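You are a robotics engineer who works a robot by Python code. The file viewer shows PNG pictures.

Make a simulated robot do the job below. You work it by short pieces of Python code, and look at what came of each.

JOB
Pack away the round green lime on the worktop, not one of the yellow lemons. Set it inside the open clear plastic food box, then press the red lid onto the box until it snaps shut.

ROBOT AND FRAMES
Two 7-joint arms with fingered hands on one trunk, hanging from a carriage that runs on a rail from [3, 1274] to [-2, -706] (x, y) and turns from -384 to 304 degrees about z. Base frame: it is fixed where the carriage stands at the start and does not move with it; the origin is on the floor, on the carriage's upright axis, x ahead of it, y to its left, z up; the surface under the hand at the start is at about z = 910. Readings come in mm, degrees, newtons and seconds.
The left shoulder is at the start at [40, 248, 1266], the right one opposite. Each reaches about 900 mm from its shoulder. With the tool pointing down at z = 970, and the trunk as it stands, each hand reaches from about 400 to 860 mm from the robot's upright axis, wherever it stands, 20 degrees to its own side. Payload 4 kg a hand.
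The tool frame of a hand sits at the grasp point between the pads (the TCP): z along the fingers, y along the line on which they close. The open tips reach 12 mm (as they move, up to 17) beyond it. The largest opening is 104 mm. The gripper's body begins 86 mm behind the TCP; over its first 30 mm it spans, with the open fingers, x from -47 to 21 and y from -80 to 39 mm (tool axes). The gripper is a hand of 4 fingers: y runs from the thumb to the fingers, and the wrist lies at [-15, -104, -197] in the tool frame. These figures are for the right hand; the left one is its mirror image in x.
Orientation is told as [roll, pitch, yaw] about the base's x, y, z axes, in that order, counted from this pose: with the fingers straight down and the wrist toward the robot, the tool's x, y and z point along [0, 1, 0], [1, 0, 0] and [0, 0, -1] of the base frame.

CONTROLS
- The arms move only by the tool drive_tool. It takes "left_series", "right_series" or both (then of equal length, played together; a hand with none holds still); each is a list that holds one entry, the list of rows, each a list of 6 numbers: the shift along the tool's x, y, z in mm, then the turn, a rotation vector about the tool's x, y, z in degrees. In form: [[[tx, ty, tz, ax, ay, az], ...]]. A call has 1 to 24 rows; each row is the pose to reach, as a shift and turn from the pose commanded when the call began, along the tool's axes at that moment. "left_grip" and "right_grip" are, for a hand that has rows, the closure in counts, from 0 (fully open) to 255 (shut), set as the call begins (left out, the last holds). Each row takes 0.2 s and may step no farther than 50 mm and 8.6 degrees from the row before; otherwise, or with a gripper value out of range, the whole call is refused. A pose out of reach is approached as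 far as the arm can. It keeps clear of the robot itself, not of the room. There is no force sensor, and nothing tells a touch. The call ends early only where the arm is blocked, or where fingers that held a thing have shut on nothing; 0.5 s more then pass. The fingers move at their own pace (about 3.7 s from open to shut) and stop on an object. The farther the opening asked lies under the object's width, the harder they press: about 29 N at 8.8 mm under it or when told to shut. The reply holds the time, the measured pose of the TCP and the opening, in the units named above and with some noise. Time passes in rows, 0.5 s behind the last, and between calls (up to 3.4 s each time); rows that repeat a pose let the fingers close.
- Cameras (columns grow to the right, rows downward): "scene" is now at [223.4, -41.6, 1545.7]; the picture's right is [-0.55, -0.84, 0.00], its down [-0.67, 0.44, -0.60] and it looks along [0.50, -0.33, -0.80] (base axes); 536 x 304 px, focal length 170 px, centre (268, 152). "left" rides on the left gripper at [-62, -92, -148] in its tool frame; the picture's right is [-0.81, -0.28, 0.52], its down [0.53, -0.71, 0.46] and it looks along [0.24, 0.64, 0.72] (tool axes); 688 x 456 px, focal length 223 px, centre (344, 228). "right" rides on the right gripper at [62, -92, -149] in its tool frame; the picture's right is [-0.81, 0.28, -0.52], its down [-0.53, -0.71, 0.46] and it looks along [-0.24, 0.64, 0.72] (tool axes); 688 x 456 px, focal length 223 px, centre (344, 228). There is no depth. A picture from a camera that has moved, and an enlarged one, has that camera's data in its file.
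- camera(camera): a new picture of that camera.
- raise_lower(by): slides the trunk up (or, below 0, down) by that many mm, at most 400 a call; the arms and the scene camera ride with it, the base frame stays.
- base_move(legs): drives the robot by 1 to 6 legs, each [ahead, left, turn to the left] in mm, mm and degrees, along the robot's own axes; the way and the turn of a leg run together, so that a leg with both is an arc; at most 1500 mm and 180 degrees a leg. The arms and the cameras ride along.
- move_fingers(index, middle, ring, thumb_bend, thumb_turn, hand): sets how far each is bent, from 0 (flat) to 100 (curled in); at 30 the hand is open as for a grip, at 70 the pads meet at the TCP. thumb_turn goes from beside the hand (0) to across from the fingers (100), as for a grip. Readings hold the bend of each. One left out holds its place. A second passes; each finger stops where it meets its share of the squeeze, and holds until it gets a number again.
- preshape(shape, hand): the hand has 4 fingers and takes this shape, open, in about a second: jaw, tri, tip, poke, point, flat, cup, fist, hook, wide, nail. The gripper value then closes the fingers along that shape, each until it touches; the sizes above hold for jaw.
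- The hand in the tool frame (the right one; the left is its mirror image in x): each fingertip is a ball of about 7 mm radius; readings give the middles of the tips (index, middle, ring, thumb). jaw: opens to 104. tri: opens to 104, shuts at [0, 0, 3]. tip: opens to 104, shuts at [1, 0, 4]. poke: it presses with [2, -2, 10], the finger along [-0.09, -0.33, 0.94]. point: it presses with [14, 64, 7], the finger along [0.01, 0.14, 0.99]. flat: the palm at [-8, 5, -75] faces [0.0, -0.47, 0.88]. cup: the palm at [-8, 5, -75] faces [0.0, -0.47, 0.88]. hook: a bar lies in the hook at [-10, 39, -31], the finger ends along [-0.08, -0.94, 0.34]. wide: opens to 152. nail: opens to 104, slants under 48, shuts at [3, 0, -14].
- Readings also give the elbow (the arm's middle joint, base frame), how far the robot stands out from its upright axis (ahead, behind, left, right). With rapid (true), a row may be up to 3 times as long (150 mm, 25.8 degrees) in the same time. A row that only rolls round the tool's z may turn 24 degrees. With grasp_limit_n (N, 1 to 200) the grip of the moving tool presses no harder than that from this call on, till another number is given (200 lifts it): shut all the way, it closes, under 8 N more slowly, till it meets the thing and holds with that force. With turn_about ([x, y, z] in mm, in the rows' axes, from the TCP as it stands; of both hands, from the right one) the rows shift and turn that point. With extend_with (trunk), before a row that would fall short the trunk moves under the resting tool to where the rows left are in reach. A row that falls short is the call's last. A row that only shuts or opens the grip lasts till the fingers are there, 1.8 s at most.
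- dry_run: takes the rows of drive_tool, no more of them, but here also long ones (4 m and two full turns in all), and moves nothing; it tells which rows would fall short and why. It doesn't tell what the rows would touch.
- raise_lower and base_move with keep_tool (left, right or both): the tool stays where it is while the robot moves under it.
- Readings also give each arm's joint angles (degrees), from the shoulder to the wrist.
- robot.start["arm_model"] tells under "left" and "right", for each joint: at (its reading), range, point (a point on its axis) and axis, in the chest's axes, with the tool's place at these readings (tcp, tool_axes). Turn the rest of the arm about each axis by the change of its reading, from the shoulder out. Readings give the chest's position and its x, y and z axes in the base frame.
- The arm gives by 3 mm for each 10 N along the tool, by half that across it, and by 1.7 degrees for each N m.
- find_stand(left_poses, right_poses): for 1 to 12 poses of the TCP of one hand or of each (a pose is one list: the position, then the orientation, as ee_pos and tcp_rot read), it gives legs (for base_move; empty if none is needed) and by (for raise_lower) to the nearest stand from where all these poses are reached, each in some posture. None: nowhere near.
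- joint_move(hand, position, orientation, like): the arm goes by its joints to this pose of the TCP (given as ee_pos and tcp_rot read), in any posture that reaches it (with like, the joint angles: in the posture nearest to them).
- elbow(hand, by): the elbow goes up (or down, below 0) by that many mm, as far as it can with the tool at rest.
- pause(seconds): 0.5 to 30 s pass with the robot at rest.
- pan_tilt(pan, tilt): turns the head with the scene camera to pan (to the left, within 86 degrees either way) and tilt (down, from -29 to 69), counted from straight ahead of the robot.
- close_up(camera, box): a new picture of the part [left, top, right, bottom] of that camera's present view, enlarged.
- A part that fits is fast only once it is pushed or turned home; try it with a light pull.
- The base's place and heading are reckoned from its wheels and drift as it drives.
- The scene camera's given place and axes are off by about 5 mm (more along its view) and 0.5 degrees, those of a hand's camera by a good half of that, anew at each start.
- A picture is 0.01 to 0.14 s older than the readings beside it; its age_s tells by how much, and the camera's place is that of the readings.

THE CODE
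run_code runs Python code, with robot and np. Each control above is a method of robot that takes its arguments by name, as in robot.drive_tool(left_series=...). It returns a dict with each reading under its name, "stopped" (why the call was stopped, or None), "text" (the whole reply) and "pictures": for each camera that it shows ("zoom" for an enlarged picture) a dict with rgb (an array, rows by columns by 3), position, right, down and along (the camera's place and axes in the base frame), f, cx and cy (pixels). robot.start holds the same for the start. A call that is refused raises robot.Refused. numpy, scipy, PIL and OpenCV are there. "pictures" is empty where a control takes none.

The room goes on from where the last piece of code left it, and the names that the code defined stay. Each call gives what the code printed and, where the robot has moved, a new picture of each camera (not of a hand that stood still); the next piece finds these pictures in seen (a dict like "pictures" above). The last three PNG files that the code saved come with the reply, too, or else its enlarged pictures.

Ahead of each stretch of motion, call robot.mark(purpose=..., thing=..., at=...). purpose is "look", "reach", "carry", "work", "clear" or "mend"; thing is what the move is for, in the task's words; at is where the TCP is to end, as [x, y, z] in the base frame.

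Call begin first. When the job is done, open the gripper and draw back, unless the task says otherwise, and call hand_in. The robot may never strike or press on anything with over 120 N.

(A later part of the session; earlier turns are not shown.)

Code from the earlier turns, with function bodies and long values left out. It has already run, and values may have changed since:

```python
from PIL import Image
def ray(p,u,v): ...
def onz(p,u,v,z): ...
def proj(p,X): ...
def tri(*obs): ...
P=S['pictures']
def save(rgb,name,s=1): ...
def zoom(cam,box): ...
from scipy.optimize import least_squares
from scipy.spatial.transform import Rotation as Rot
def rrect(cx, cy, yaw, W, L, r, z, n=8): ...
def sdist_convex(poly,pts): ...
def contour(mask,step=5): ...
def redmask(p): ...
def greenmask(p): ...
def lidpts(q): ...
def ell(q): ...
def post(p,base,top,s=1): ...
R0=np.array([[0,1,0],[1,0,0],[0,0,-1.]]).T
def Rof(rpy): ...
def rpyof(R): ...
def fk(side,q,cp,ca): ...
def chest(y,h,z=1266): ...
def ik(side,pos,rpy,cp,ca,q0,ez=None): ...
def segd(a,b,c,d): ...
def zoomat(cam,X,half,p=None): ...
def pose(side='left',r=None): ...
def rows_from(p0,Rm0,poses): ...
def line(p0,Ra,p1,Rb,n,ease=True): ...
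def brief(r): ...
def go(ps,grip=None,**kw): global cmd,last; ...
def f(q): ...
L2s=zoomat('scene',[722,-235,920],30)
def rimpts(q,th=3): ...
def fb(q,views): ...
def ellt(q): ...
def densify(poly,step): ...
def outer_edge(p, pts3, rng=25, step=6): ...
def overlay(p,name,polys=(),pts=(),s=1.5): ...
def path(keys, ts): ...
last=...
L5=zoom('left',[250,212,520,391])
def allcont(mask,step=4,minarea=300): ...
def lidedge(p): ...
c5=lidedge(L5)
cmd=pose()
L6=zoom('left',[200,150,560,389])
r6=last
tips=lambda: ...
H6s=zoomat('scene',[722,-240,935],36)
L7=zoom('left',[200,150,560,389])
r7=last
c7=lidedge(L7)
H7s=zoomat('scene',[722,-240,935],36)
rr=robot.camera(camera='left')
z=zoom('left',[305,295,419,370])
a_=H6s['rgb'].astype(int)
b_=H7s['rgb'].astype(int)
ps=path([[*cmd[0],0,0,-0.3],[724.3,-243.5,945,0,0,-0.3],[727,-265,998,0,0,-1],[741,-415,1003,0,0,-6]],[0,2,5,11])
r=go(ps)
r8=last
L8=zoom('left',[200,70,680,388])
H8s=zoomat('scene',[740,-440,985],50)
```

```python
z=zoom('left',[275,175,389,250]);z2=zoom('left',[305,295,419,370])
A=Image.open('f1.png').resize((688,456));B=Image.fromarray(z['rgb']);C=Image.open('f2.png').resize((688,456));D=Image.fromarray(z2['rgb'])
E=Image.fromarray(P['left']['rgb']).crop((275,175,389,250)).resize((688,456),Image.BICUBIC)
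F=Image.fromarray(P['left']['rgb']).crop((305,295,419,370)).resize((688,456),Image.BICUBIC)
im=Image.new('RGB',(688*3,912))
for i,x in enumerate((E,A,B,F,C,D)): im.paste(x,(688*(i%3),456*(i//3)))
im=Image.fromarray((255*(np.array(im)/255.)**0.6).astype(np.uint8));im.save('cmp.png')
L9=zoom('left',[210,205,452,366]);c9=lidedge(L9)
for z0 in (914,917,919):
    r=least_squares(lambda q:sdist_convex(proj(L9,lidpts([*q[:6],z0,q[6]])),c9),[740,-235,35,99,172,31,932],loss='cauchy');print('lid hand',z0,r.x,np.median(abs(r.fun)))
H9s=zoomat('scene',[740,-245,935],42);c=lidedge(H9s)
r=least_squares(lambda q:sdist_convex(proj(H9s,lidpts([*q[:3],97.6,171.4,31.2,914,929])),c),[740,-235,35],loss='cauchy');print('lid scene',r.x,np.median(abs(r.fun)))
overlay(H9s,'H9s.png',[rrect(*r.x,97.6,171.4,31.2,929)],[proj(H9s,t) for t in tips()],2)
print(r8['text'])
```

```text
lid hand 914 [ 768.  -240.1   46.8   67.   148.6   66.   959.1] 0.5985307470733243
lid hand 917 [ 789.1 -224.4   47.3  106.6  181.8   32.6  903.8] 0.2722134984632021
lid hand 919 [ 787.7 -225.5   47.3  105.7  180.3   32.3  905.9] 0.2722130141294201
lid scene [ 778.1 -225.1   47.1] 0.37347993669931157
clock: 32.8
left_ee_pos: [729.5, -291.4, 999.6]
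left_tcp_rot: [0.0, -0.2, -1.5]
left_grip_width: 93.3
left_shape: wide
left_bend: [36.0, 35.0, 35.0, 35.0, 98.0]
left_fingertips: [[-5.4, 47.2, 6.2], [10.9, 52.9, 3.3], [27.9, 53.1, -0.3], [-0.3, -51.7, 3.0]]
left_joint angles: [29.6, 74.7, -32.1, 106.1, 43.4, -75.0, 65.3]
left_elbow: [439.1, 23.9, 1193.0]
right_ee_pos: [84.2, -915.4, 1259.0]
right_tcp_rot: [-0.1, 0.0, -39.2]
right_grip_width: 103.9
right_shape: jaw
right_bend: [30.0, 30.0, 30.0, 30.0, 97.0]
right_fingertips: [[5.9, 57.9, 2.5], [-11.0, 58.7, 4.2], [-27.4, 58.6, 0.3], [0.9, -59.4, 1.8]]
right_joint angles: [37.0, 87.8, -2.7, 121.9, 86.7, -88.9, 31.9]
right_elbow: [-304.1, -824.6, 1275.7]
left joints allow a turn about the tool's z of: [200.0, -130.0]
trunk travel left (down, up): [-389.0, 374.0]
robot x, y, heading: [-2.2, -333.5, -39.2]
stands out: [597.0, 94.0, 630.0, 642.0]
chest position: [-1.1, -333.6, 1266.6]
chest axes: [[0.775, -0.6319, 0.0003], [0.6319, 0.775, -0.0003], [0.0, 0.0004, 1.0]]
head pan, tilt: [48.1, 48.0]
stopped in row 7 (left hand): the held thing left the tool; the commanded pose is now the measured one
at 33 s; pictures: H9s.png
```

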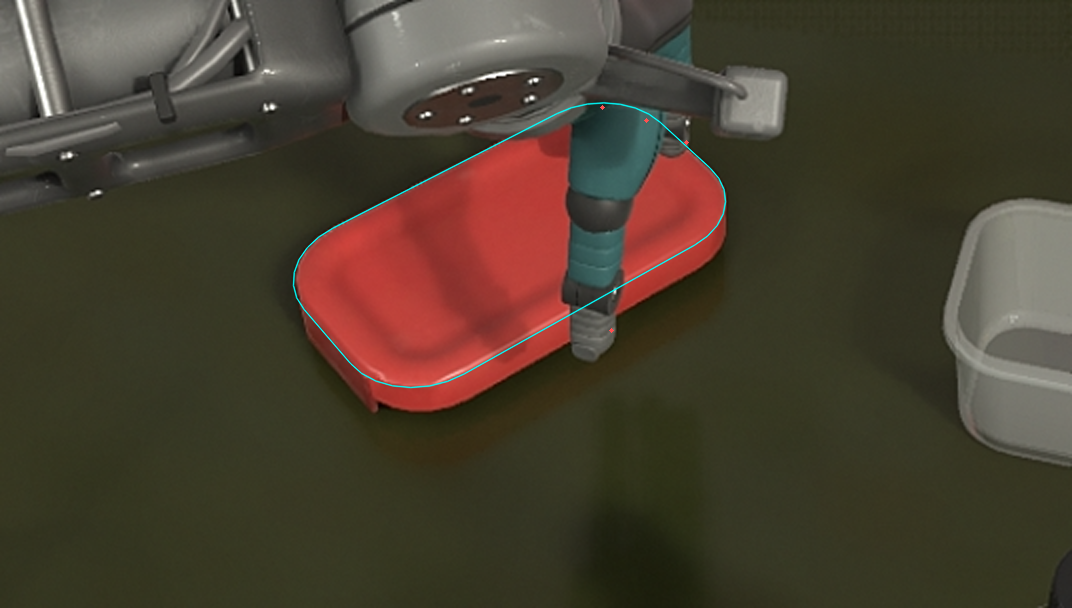

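View /workdir/runs/start0/cmp.png

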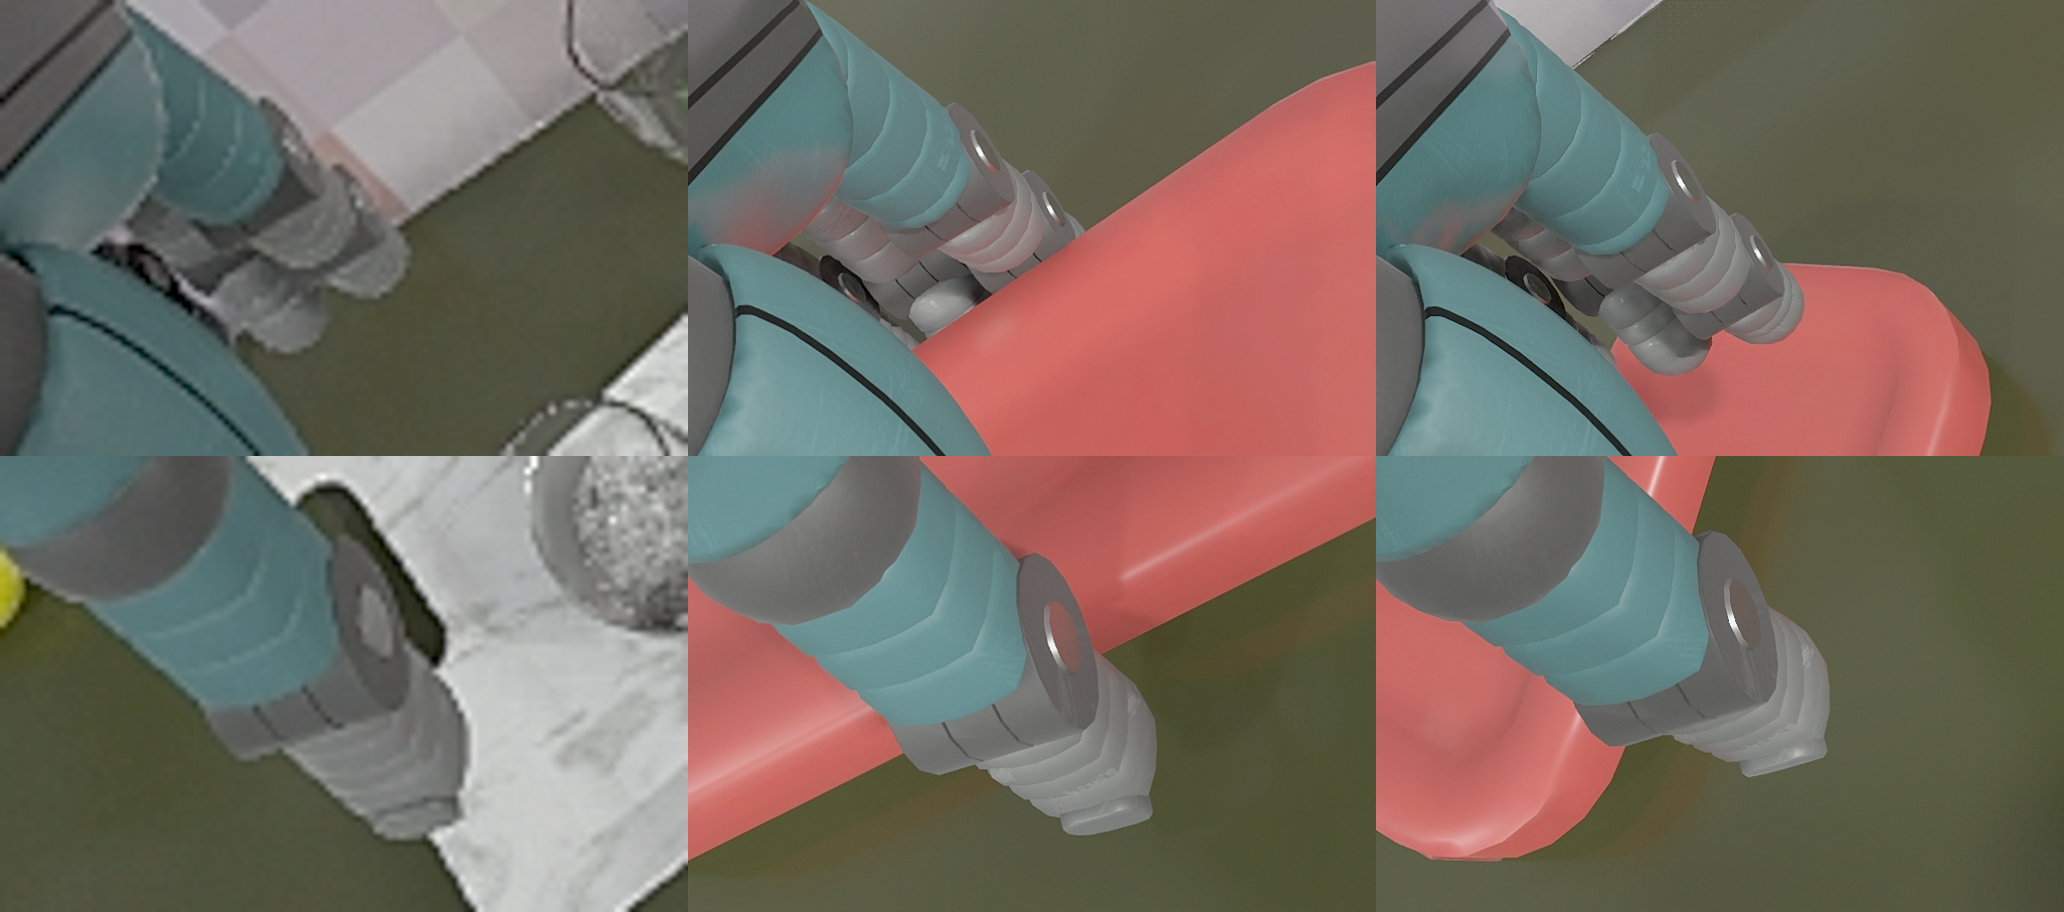

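```python
def crop(p,box,s,g=0.6):
    im=Image.fromarray(p['rgb']).crop(box);im=im.resize((im.width*s,im.height*s),Image.BICUBIC)
    return Image.fromarray((255*(np.array(im)/255.)**g).astype(np.uint8))
im=Image.new('RGB',(1800,1200))
im.paste(crop(H7s,(215,200,275,260),10),(0,0));im.paste(crop(L7,(300,350,360,410),10),(600,0));im.paste(crop(H7s,(350,180,410,240),10),(1200,0))
im.paste(crop(H6s,(215,200,275,260),10),(0,600));im.paste(crop(L6,(300,360,360,420),10),(600,600));im.paste(crop(L7,(460,150,520,210),10),(1200,600))
im.save('crops.png')
```

```text
at 33 s; pictures: crops.png
```

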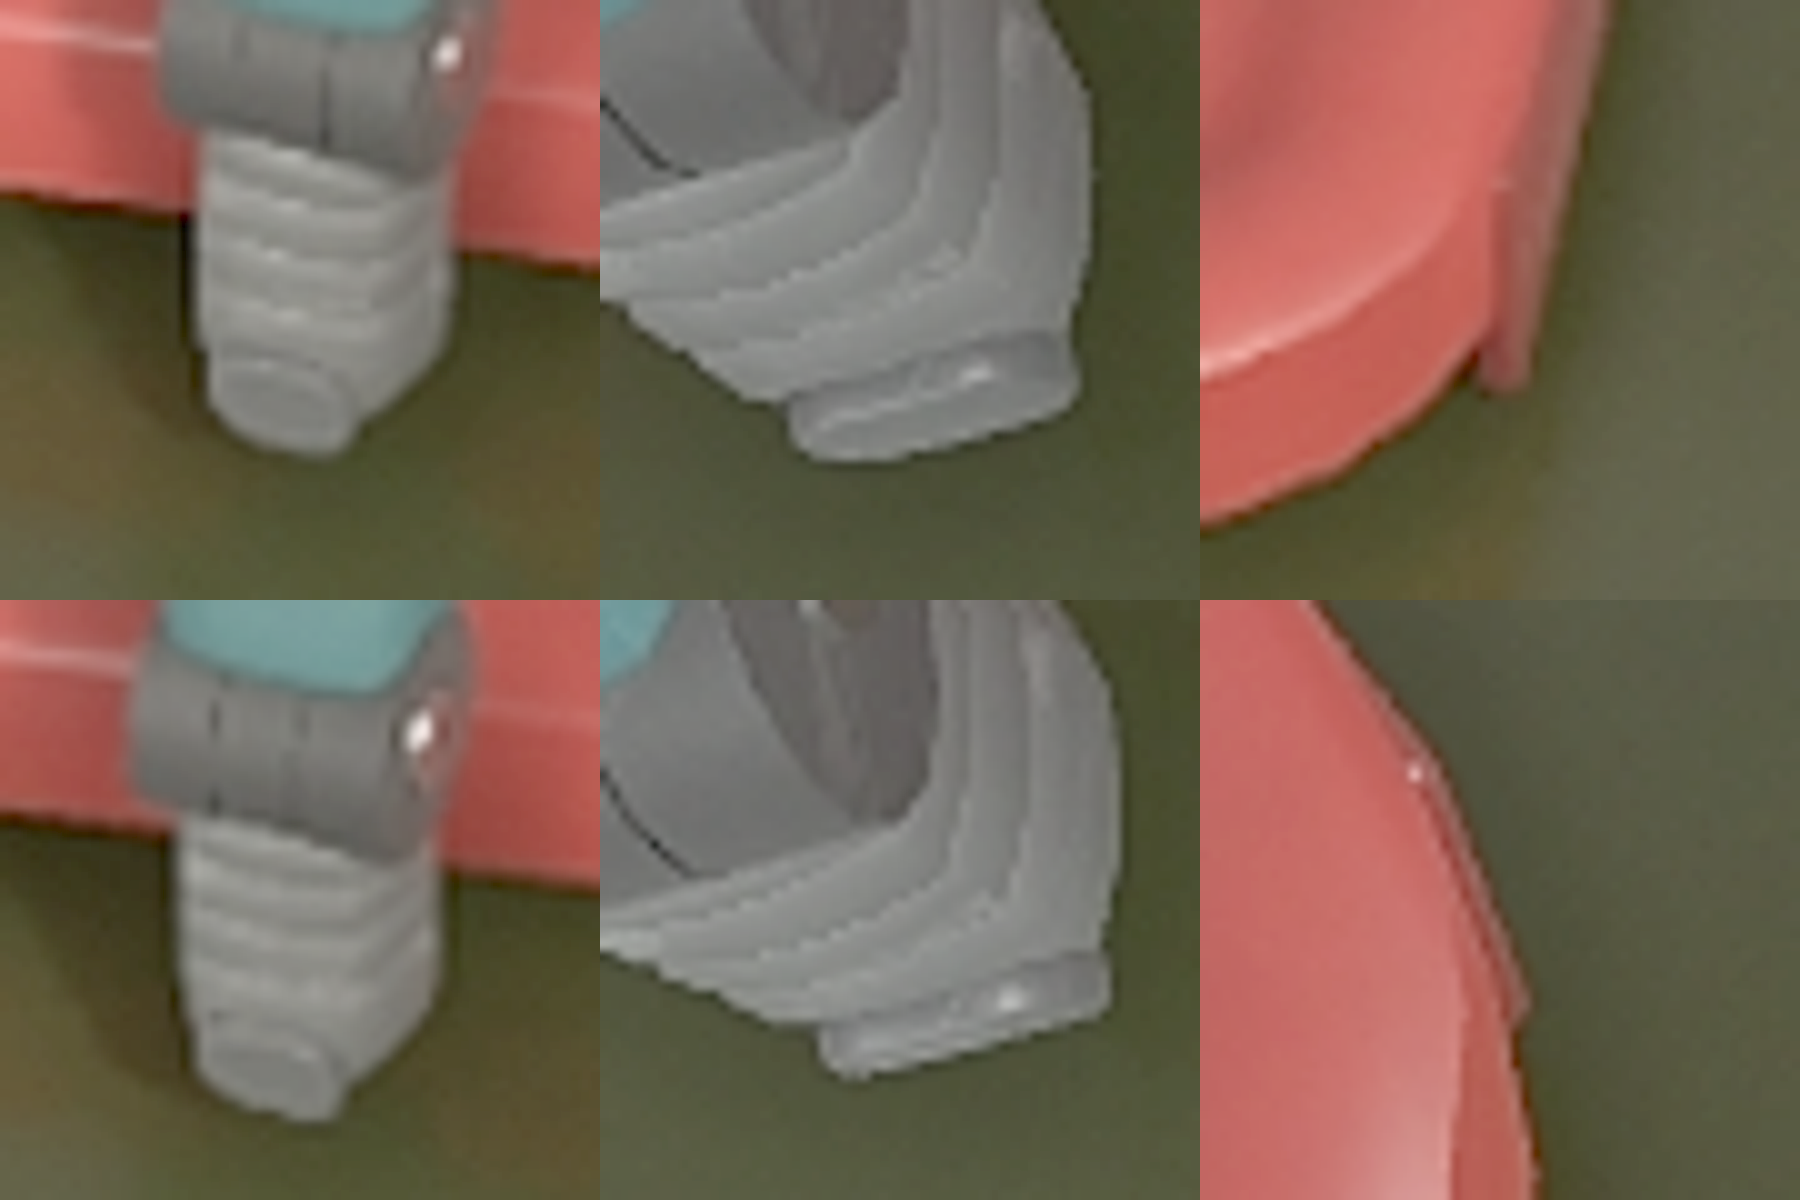

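```python
def shifted(p,d):
    q=dict(p);q['position']=np.array(p['position'],float)+d;return q
def lid6(q,dims):
    W,L,r,h=dims
    X=np.r_[rrect(0,0,0,W,L,r,0),rrect(0,0,0,W,L,r,h)]
    return X@Rot.from_euler('xyz',q[3:6],degrees=True).as_matrix().T+q[:3]
DIM=[98.8,171.3,30.6,13.6]
def fitlid(p,c,q0,free=False):
    if free: r=least_squares(lambda q:sdist_convex(proj(p,lid6(q,DIM)),c),q0,loss='cauchy');return r.x,np.median(abs(r.fun))
    r=least_squares(lambda q:sdist_convex(proj(p,lid6(np.r_[q[:3],0,0,q[3]],DIM)),c),[*q0[:3],q0[5]],loss='cauchy');return np.r_[r.x[:3],0,0,r.x[3]],np.median(abs(r.fun))
for nm,ph,ps_,rr,feats in (('open',L6,H6s,r6,{'hub':((638/2,708/2),(215+42.3,200+14.3)),'nailR':((350.8,400.5),(215+33.5,200+50.8)),'nailL':((323.5,406.5),(215+20.5,200+47.5))}),
                        ('grip',L7,H7s,r7,{'hub':((636/2,669/2),(260.2,206.2)),'nailR':((347.7,388.5),(249.5,244)),'nailL':((320.5,394.5),(215+21.5,200+41)),'flapbot':((492.8,190.5),(382,218.5)),'flaptop':((481.5,167.2),(380,198.3))})):
    qh,e=fitlid(ph,lidedge(ph),[726,-237,919,0,0,0]);print(nm,'hand',qh,e,fitlid(ph,lidedge(ph),qh,True))
    cs=lidedge(ps_);qs,e=fitlid(ps_,cs,[723,-233,914,0,0,0]);print(nm,'scene',qs,e)
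    ps2=shifted(ps_,qh[:3]-qs[:3]);p0,Ra=pose(r=rr)
    print(' lid in tool',Ra.T@(qh[:3]-p0))
    for k,(uh,us) in feats.items():
        X,e=tri((ph,*uh),(ps2,*us));print('  ',k,'rel lid',X-qh[:3],np.round(e,1),'tool',Ra.T@(X-p0))
print(fitlid(L5,c5,[726,-237,919,0,0,0]),fitlid(L9,c9,[780,-228,919,0,0,47]))
print(fitlid(L2s,lidedge(L2s),[723,-233,914,0,0,0]))
p0,Ra=pose()
def ball(p,X,rad=7):
    o=np.array(p['position']);d=(X-o)/np.linalg.norm(X-o);u=np.cross(d,[0,0,1.]);u/=np.linalg.norm(u);v=np.cross(d,u)
    return np.array([X+rad*(np.cos(a)*u+np.sin(a)*v) for a in np.linspace(0,2*np.pi,30)])
z=zoom('left',[230,180,500,359]);overlay(z,'tips.png',[ball(z,t) for t in tips()],[],2)
z=zoomat('scene',p0,25);overlay(z,'tips_s.png',[ball(z,t) for t in tips()],[],2)
```

```text
open hand [ 725.9 -238.6  919.1    0.     0.    -0.1] 0.36164474923890566 (array([ 725.9, -238.5,  919.2,   -0.3,   -0.3,   -0.2]), np.float64(0.24605609558039987))
open scene [ 726.9 -231.8  912.6    0.     0.     0. ] 0.46393516147338687
 lid in tool [3.6 2.8 6.3]
   hub rel lid [-60.2 -13.5  27. ] [0.1 0.1] tool [-10.2 -57.2 -21. ]
   nailR rel lid [-70.2  -7.9   1.3] [0.2 0.2] tool [ -4.7 -67.4   4.8]
   nailL rel lid [-68.7   1.4   1.3] [0.5 0.5] tool [  4.7 -65.9   4.7]
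grip hand [ 726.3 -237.9  919.1    0.     0.    -0.3] 0.36025424475297996 (array([ 726.1, -237.8,  919.3,   -0.3,    0.2,   -0.4]), np.float64(0.3009174888366033))
grip scene [ 729.8 -231.4  911.8    0.     0.    -0.2] 0.4133827329351618
 lid in tool [4.2 0.7 6.1]
   hub rel lid [-53.9 -13.8  25.2] [0.1 0.1] tool [ -9.9 -53.  -19.4]
   nailR rel lid [-66.2  -7.6   0.8] [0.3 0.3] tool [ -3.7 -65.5   5. ]
   nailL rel lid [-64.5   2.    0.4] [0.4 0.4] tool [  5.9 -63.8   5.4]
   flapbot rel lid [-26.1 -85.3  -8. ] [0.1 0.1] tool [-81.2 -25.   14.1]
   flaptop rel lid [-26.  -84.6  12.8] [0.1 0.1] tool [-80.5 -24.8  -6.7]
(array([ 724.3, -239.2,  919. ,    0. ,    0. ,   -0.2]), np.float64(0.35945887107632757)) (array([ 779.8, -232.1,  917.5,    0. ,    0. ,   47.2]), np.float64(0.3530553430678651))
(array([ 723.5, -232.6,  914.6,    0. ,    0. ,   -0.4]), np.float64(0.3144196710692171))
at 33 s; pictures: tips.png, tips_s.png
```

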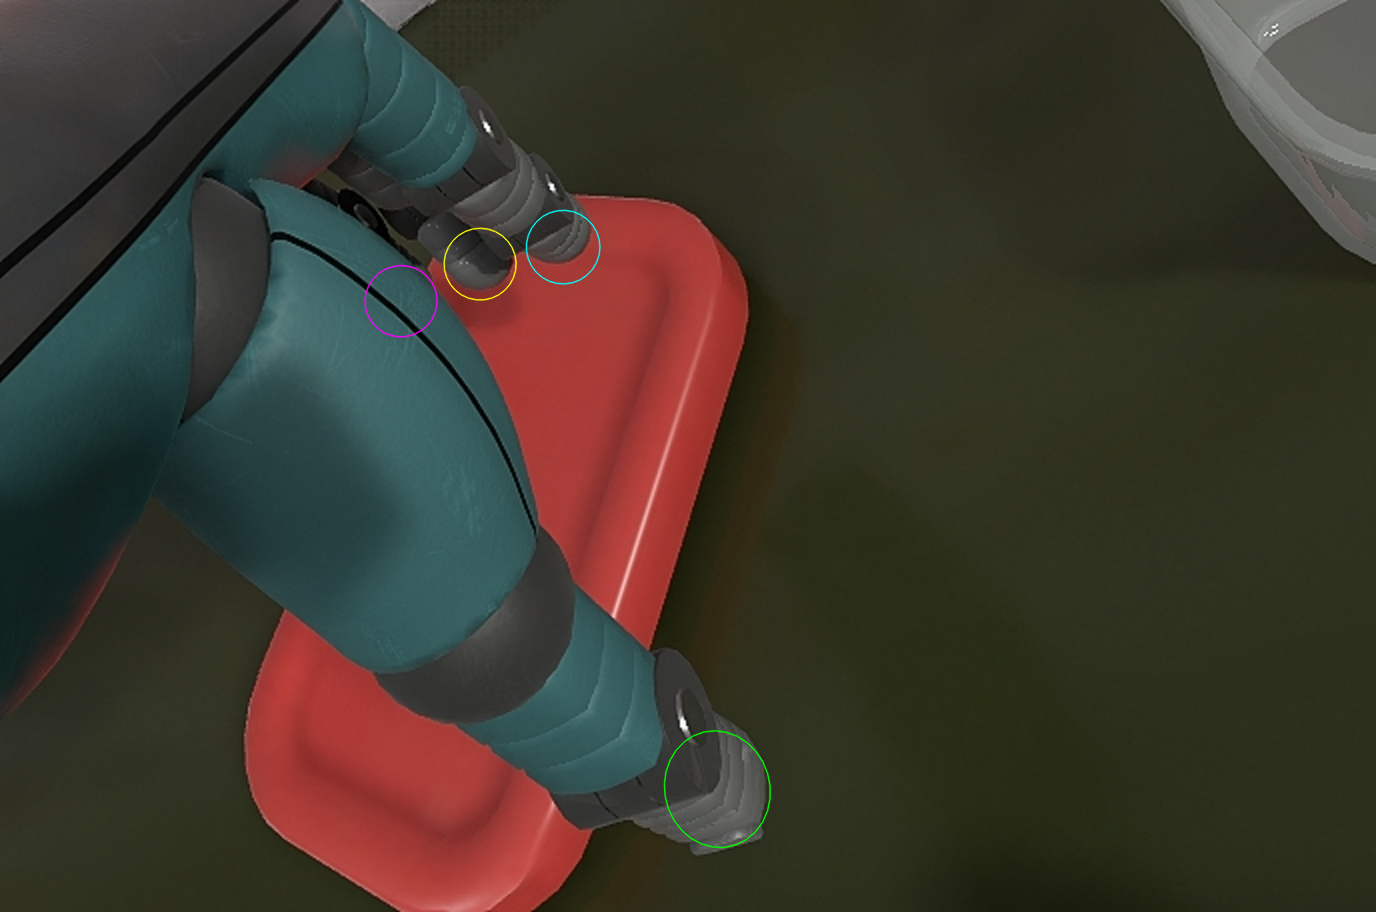

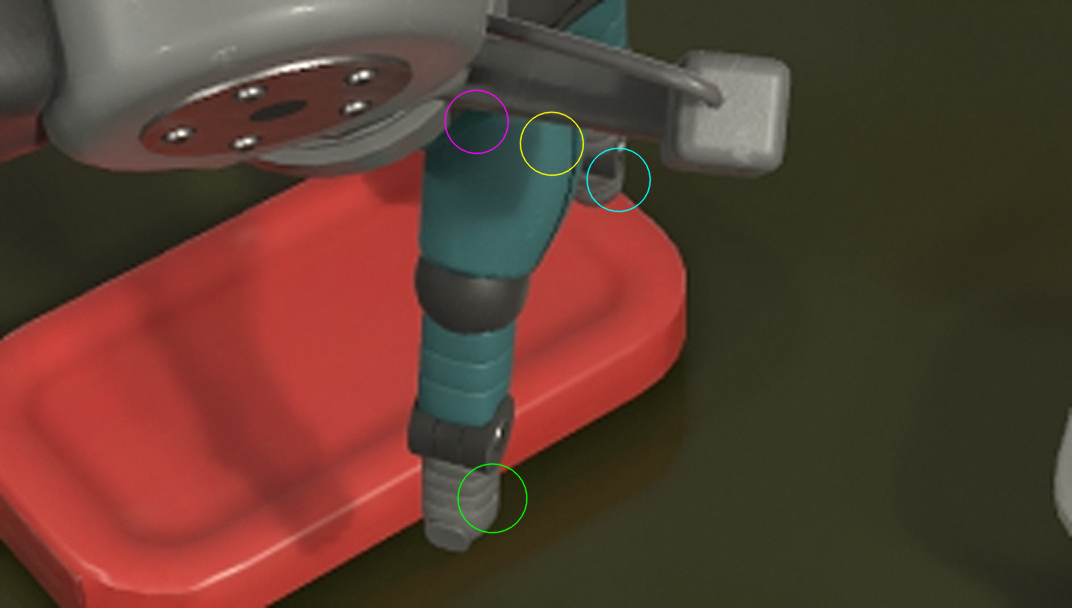

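```python
Rg2=Rof([0,0,39.2])@Rot.from_euler('x',-3.5,degrees=True).as_matrix();print(rpyof(Rg2))
pg=np.array([778.3,-232,924.8])-Rof([0,0,39.2])@np.array([8.5,0.5,0]);print(pg)
robot.mark(purpose="mend",thing="red lid",at=[float(x) for x in pg])
e0=rpyof(cmd[1]);e1=rpyof(Rg2)
ps=path([[*cmd[0],*e0],[pg[0],pg[1],958,*e1],[*pg,*e1]],[0,9,13])
d=robot.dry_run(left_series=[rows_from(*cmd,ps)]);print(d['text'])
if 'every row is in reach' in d['text']:
    r=go(ps,grip=45,grasp_limit_n=5)
    L10=zoom('left',[200,150,560,389]);r10=last
    q10,e=fitlid(L10,lidedge(L10),[779,-232,919,0,0,47]);p0,Ra=pose();print(q10,e,'in tool',Ra.T@(q10[:3]-p0))
    Rlid=Rot.from_euler('z',q10[5],degrees=True).as_matrix()
    print('tips in lid frame',(np.array(tips())-q10[:3])@Rlid)
    save(L10['rgb'],'L10.png',2)
    H10s=zoomat('scene',[779,-232,945],36);save(H10s['rgb'],'H10s.png',2)
```

```text
[-0.  -3.5 39.2]
[ 783.3 -238.9  924.8]
every row is in reach
left fingertips at the last pose, as now bent (base frame): [[825.0, -211.0, 923.0], [818.0, -195.0, 925.0], [807.0, -182.0, 929.0], [742.0, -271.0, 919.0]]
stopped: None | t 36.0 | pos [782.8, -238.2, 923.3] rot [0.1, -3.3, 39.1] w 124.9 wide
  bend [25.0, 24.0, 23.0, 0.0, 99.0] tips [[-5.9, 69.3, -4.6], [10.9, 70.1, -2.0], [28.5, 69.7, -6.2], [-0.3, -69.8, -4.4]]
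  q [33.2, 58.9, -35.3, 86.2, 24.0, -91.7, 91.6] elbow [451.2, -37.1, 1127.4] chest [-1.1, -333.2, 1266.6] base [-2.2, -333.5, -39.2]
[ 777.8 -229.4  918.     0.     0.    47.1] 0.3396802757563364 in tool [9.9 1.4 5.4]
tips in lid frame [[ 64.4 -25.   13.9]
 [ 67.7  -8.5  11.3]
 [ 69.5   9.   15.5]
 [-72.3  -0.2   5.7]]
at 36 s; pictures: scene, left, L10.png, H10s.png
```

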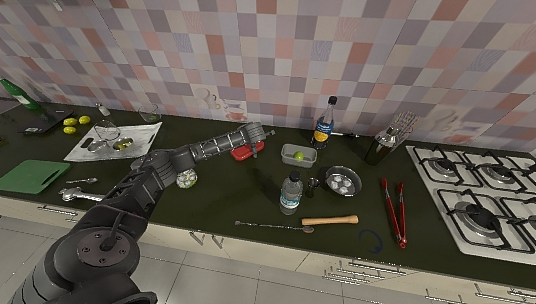

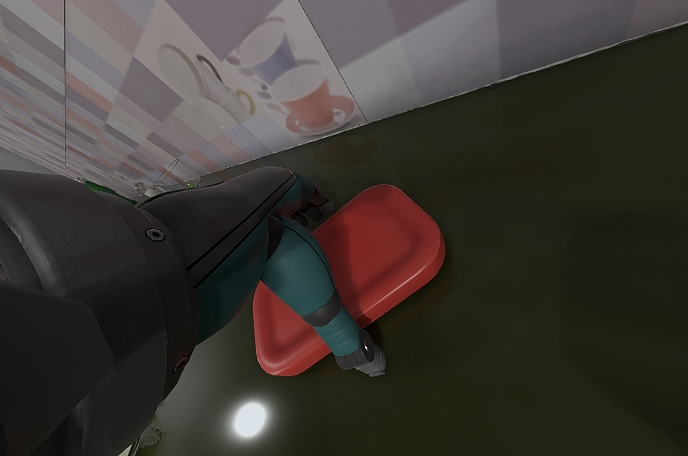

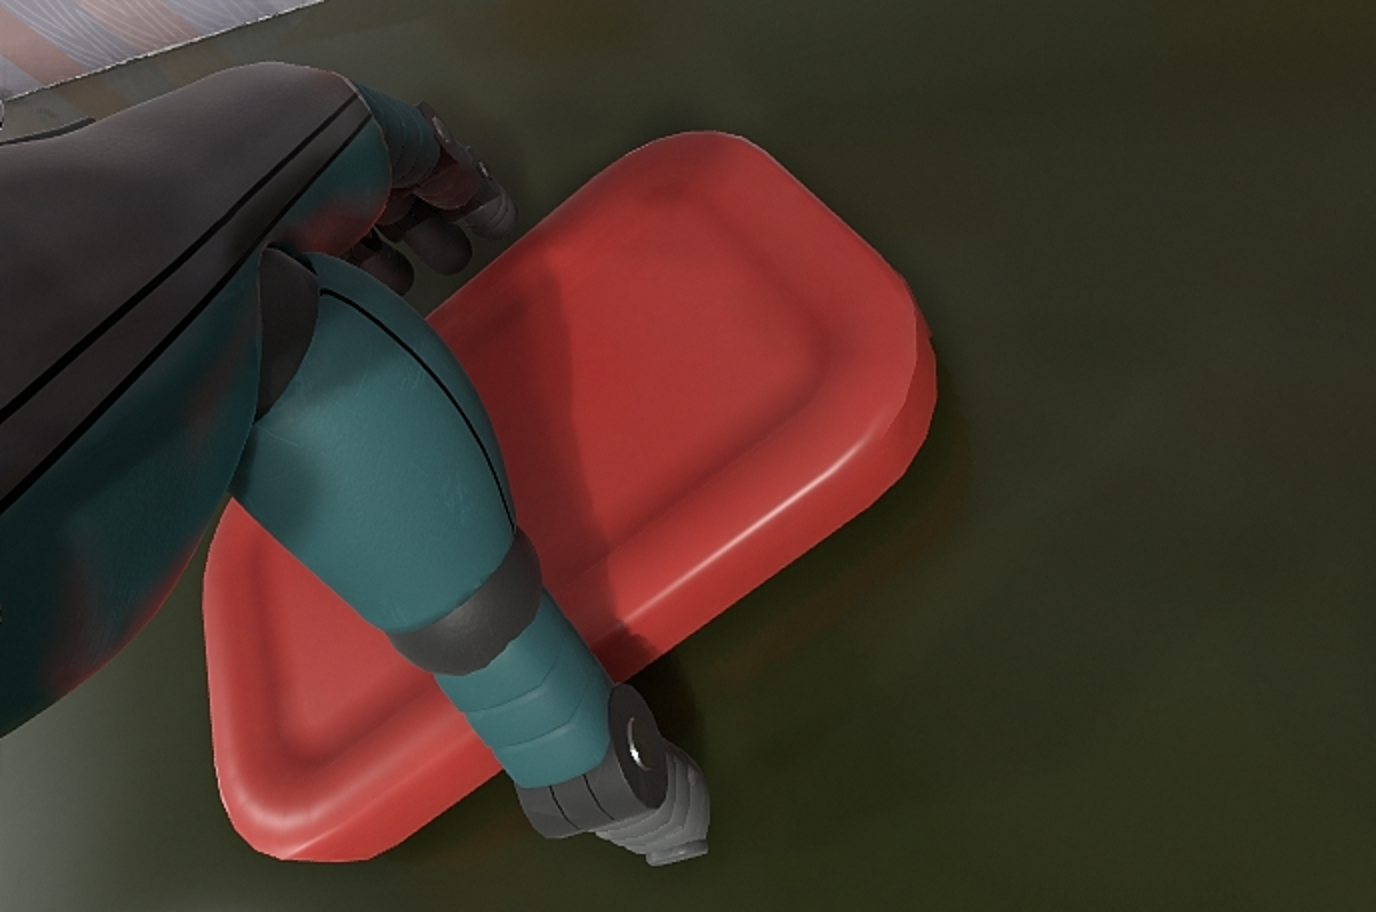

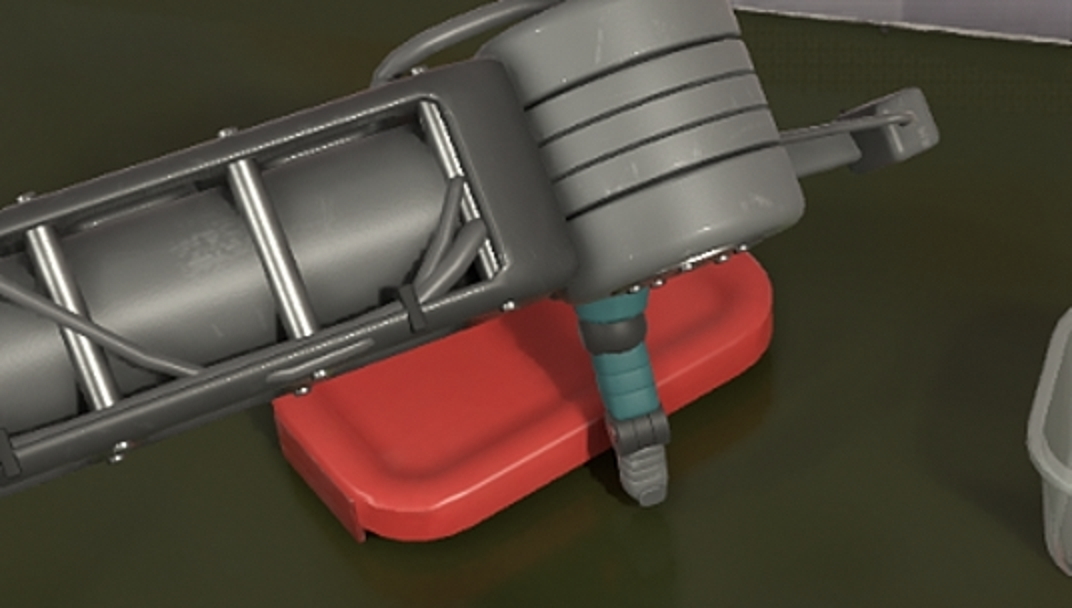

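```python
last=robot.move_fingers(middle=36,ring=38,thumb_bend=38,hand='left');brief(last)
def lidstate(q0,name=None):
    z=zoom('left',[200,150,560,389]);q,e=fitlid(z,lidedge(z),q0,True);p0,Ra=pose()
    Rl=Rot.from_euler('xyz',q[3:],degrees=True).as_matrix()
    print('lid',q,'err %.2f'%e,'in tool',Ra.T@(q[:3]-p0),Rot.from_matrix(R0@Ra.T@Rl).as_euler('xyz',degrees=True))
    print('tips in lid frame',((np.array(tips())-q[:3])@Rl).round(1).tolist())
    if name: save(z['rgb'],name,2)
    return z,q
L11,q11=lidstate(q10,'L11.png')
H11s=zoomat('scene',[779,-232,945],36);save(H11s['rgb'],'H11s.png',2)
```

```text
stopped: None | t 37.3 | pos [782.8, -237.9, 923.5] rot [0.1, -3.3, 39.1] w 114.4 fingers
  bend [25.0, 29.0, 32.0, 21.0, 100.0] tips [[-5.9, 69.3, -4.6], [10.4, 61.8, 0.6], [27.8, 58.6, -2.6], [6.5, -59.8, -0.2]]
  q [33.1, 58.9, -35.3, 86.3, 24.0, -91.7, 91.6] elbow [450.8, -36.5, 1126.5] chest [-1.1, -333.2, 1266.5] base [-2.2, -333.5, -39.2]
lid [ 778.1 -229.2  917.6    0.5   -0.6   47.4] err 0.26 in tool [9.7 1.5 6. ] [0.9 2.7 8.3]
tips in lid frame [[64.3, -25.0, 14.0], [59.4, -7.9, 8.3], [58.6, 9.9, 11.2], [-61.4, 5.8, 3.2]]
at 37 s; pictures: scene, left, L11.png, H11s.png
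```

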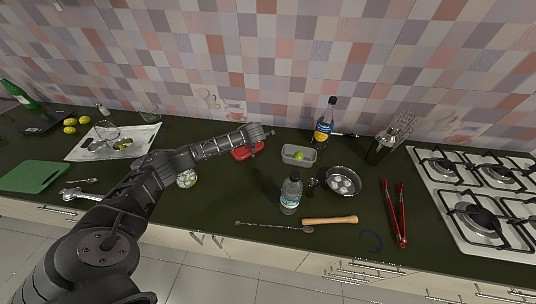

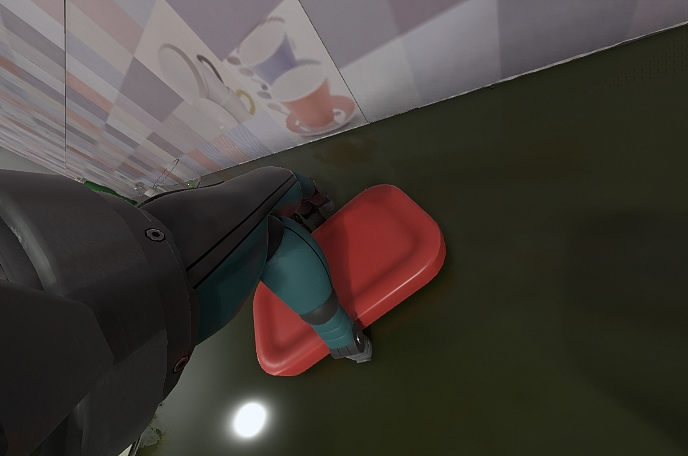

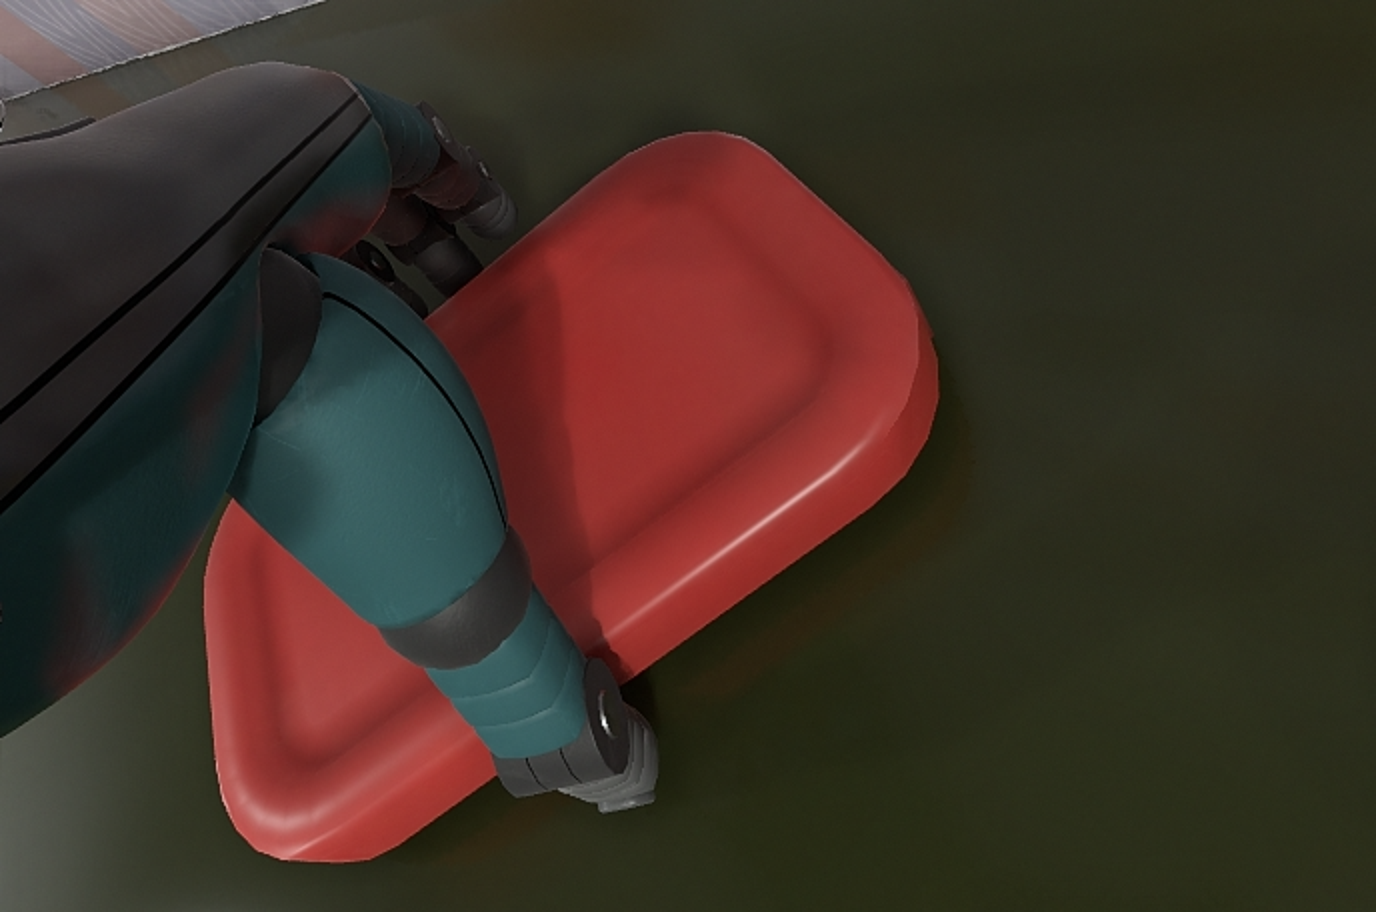

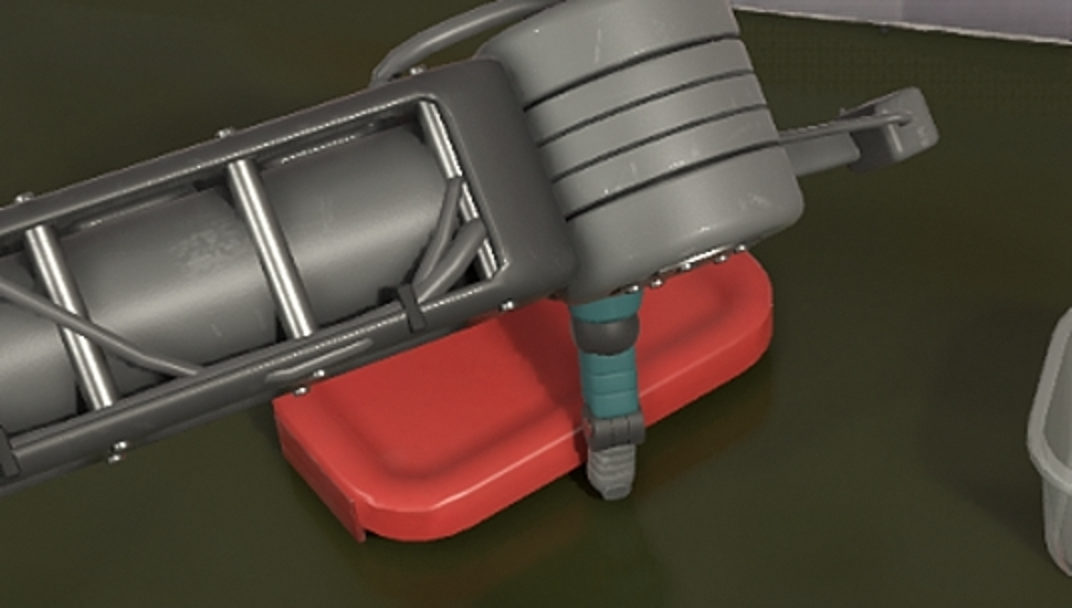

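```python
last=robot.pause(seconds=1.0);brief(last)
L12,q12=lidstate(q11,'L12.png')
H12s=zoomat('scene',[779,-232,945],36);save(H12s['rgb'],'H12s.png',2)
```

```text
stopped: None | t 38.3 | pos [782.0, -237.9, 924.6] rot [0.1, -3.3, 39.1] w 109.3 fingers
  bend [25.0, 32.0, 35.0, 36.0, 99.0] tips [[-5.9, 69.3, -4.6], [11.3, 56.0, 2.4], [27.6, 53.0, -0.4], [7.0, -54.2, 2.2]]
  q [33.2, 59.0, -35.3, 86.3, 24.1, -91.8, 91.5] elbow [451.2, -36.4, 1125.7] chest [-1.0, -333.2, 1266.6] base [-2.2, -333.5, -39.2]
lid [ 781.7 -227.5  918.8    0.3   -0.7   48.5] err 0.34 in tool [8.3 6.  6.1] [0.8 2.6 9.4]
tips in lid frame [[59.6, -24.1, 13.8], [49.6, -5.1, 6.0], [49.2, 11.5, 8.6], [-59.7, 8.6, 1.1]]
at 38 s; pictures: scene, left, L12.png, H12s.png
```

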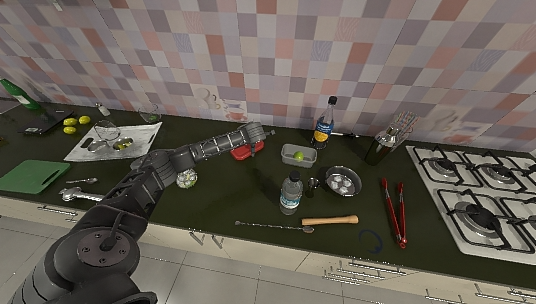

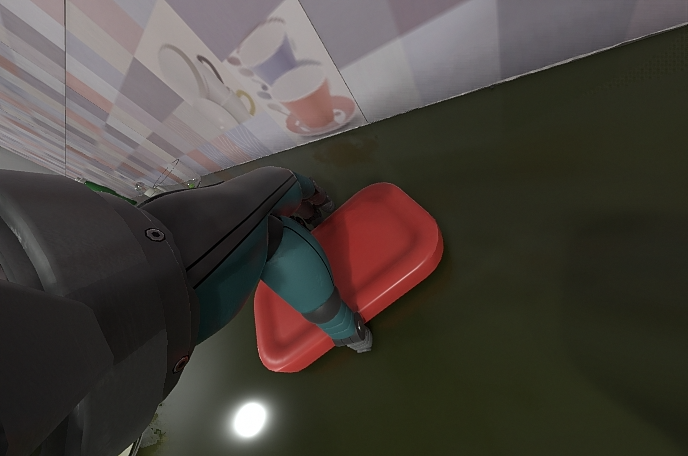

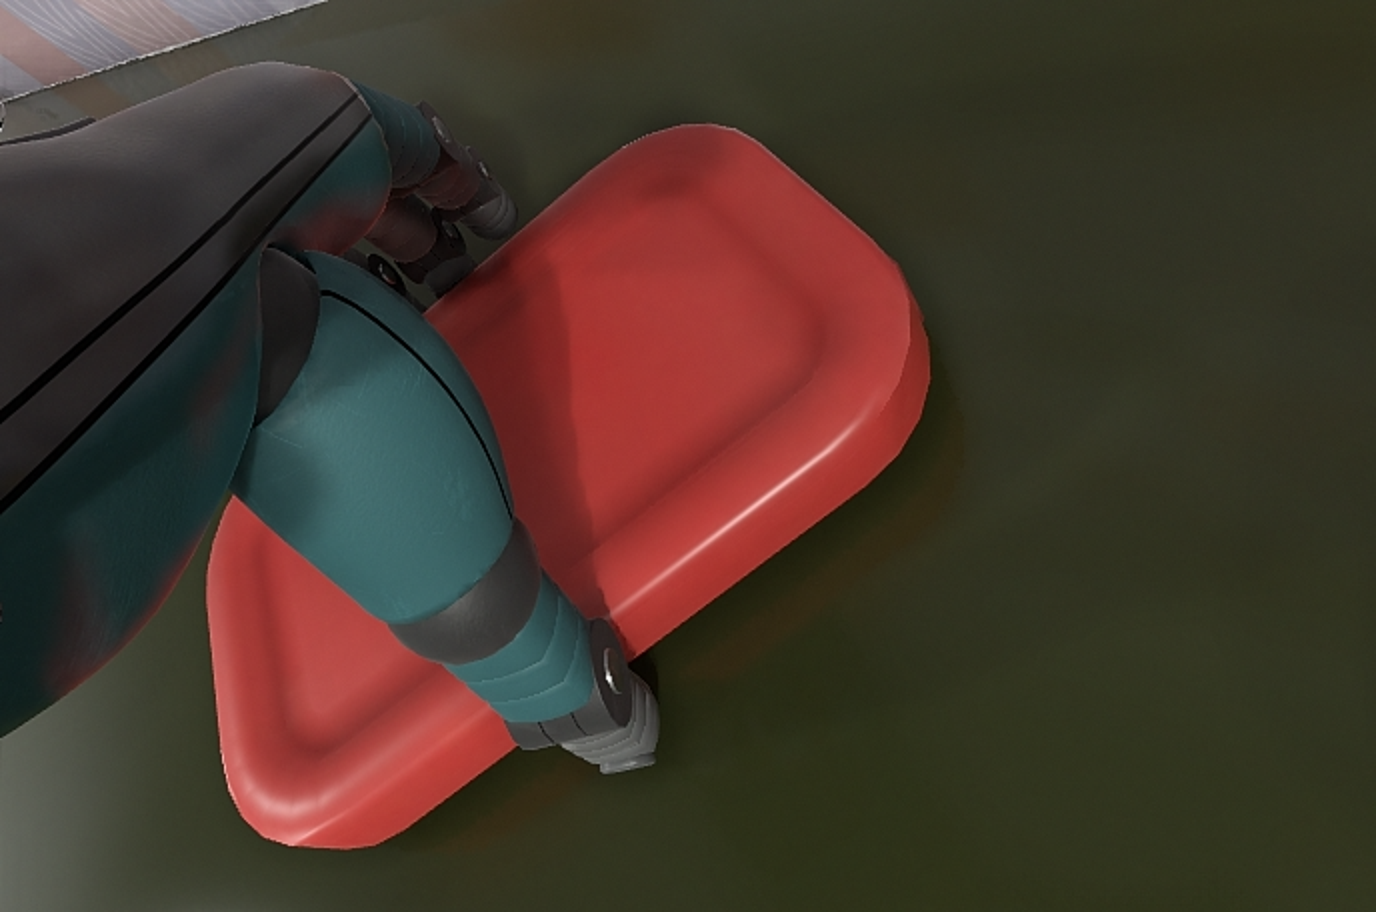

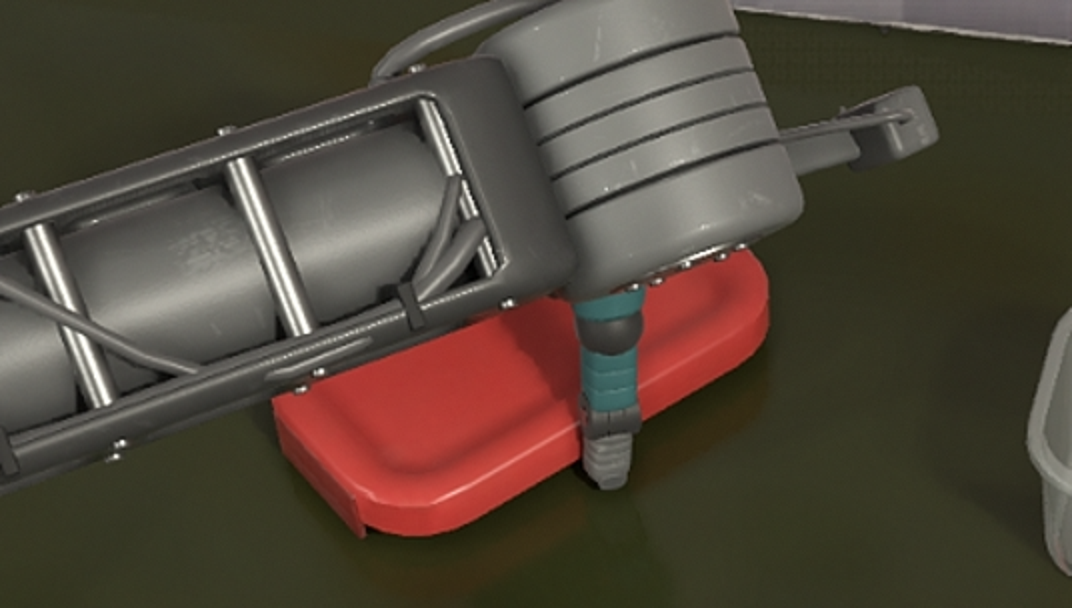

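```python
robot.mark(purpose="carry",thing="red lid",at=[739,-500,962])
r=go([(cmd[0]+[0,0,h],cmd[1]) for h in (3,8,15,22)])
L13,q13=lidstate(q12+[0,0,22,0,0,0],'L13.png')
H13s=zoomat('scene',[779,-232,955],36);save(H13s['rgb'],'H13s.png',2)
```

```text
stopped: None | t 39.4 | pos [783.1, -238.1, 947.4] rot [0.0, -3.3, 39.1] w 109.3 fingers
  bend [25.0, 33.0, 35.0, 38.0, 99.0] tips [[-5.9, 69.3, -4.6], [12.1, 55.2, 2.7], [27.6, 53.0, -0.4], [7.0, -54.2, 2.2]]
  q [34.3, 59.8, -34.3, 87.6, 24.9, -93.8, 90.3] elbow [452.4, -32.7, 1135.8] chest [-1.1, -333.1, 1266.5] base [-2.2, -333.5, -39.2]
lid [ 782.2 -226.1  940.5    0.3   -1.    48.8] err 0.29 in tool [9.9 6.5 7.3] [0.8 2.3 9.7]
tips in lid frame [[58.8, -25.9, 14.7], [48.2, -5.9, 6.6], [48.5, 9.8, 9.5], [-60.5, 7.4, 2.6]]
at 39 s; pictures: scene, left, L13.png, H13s.png
```

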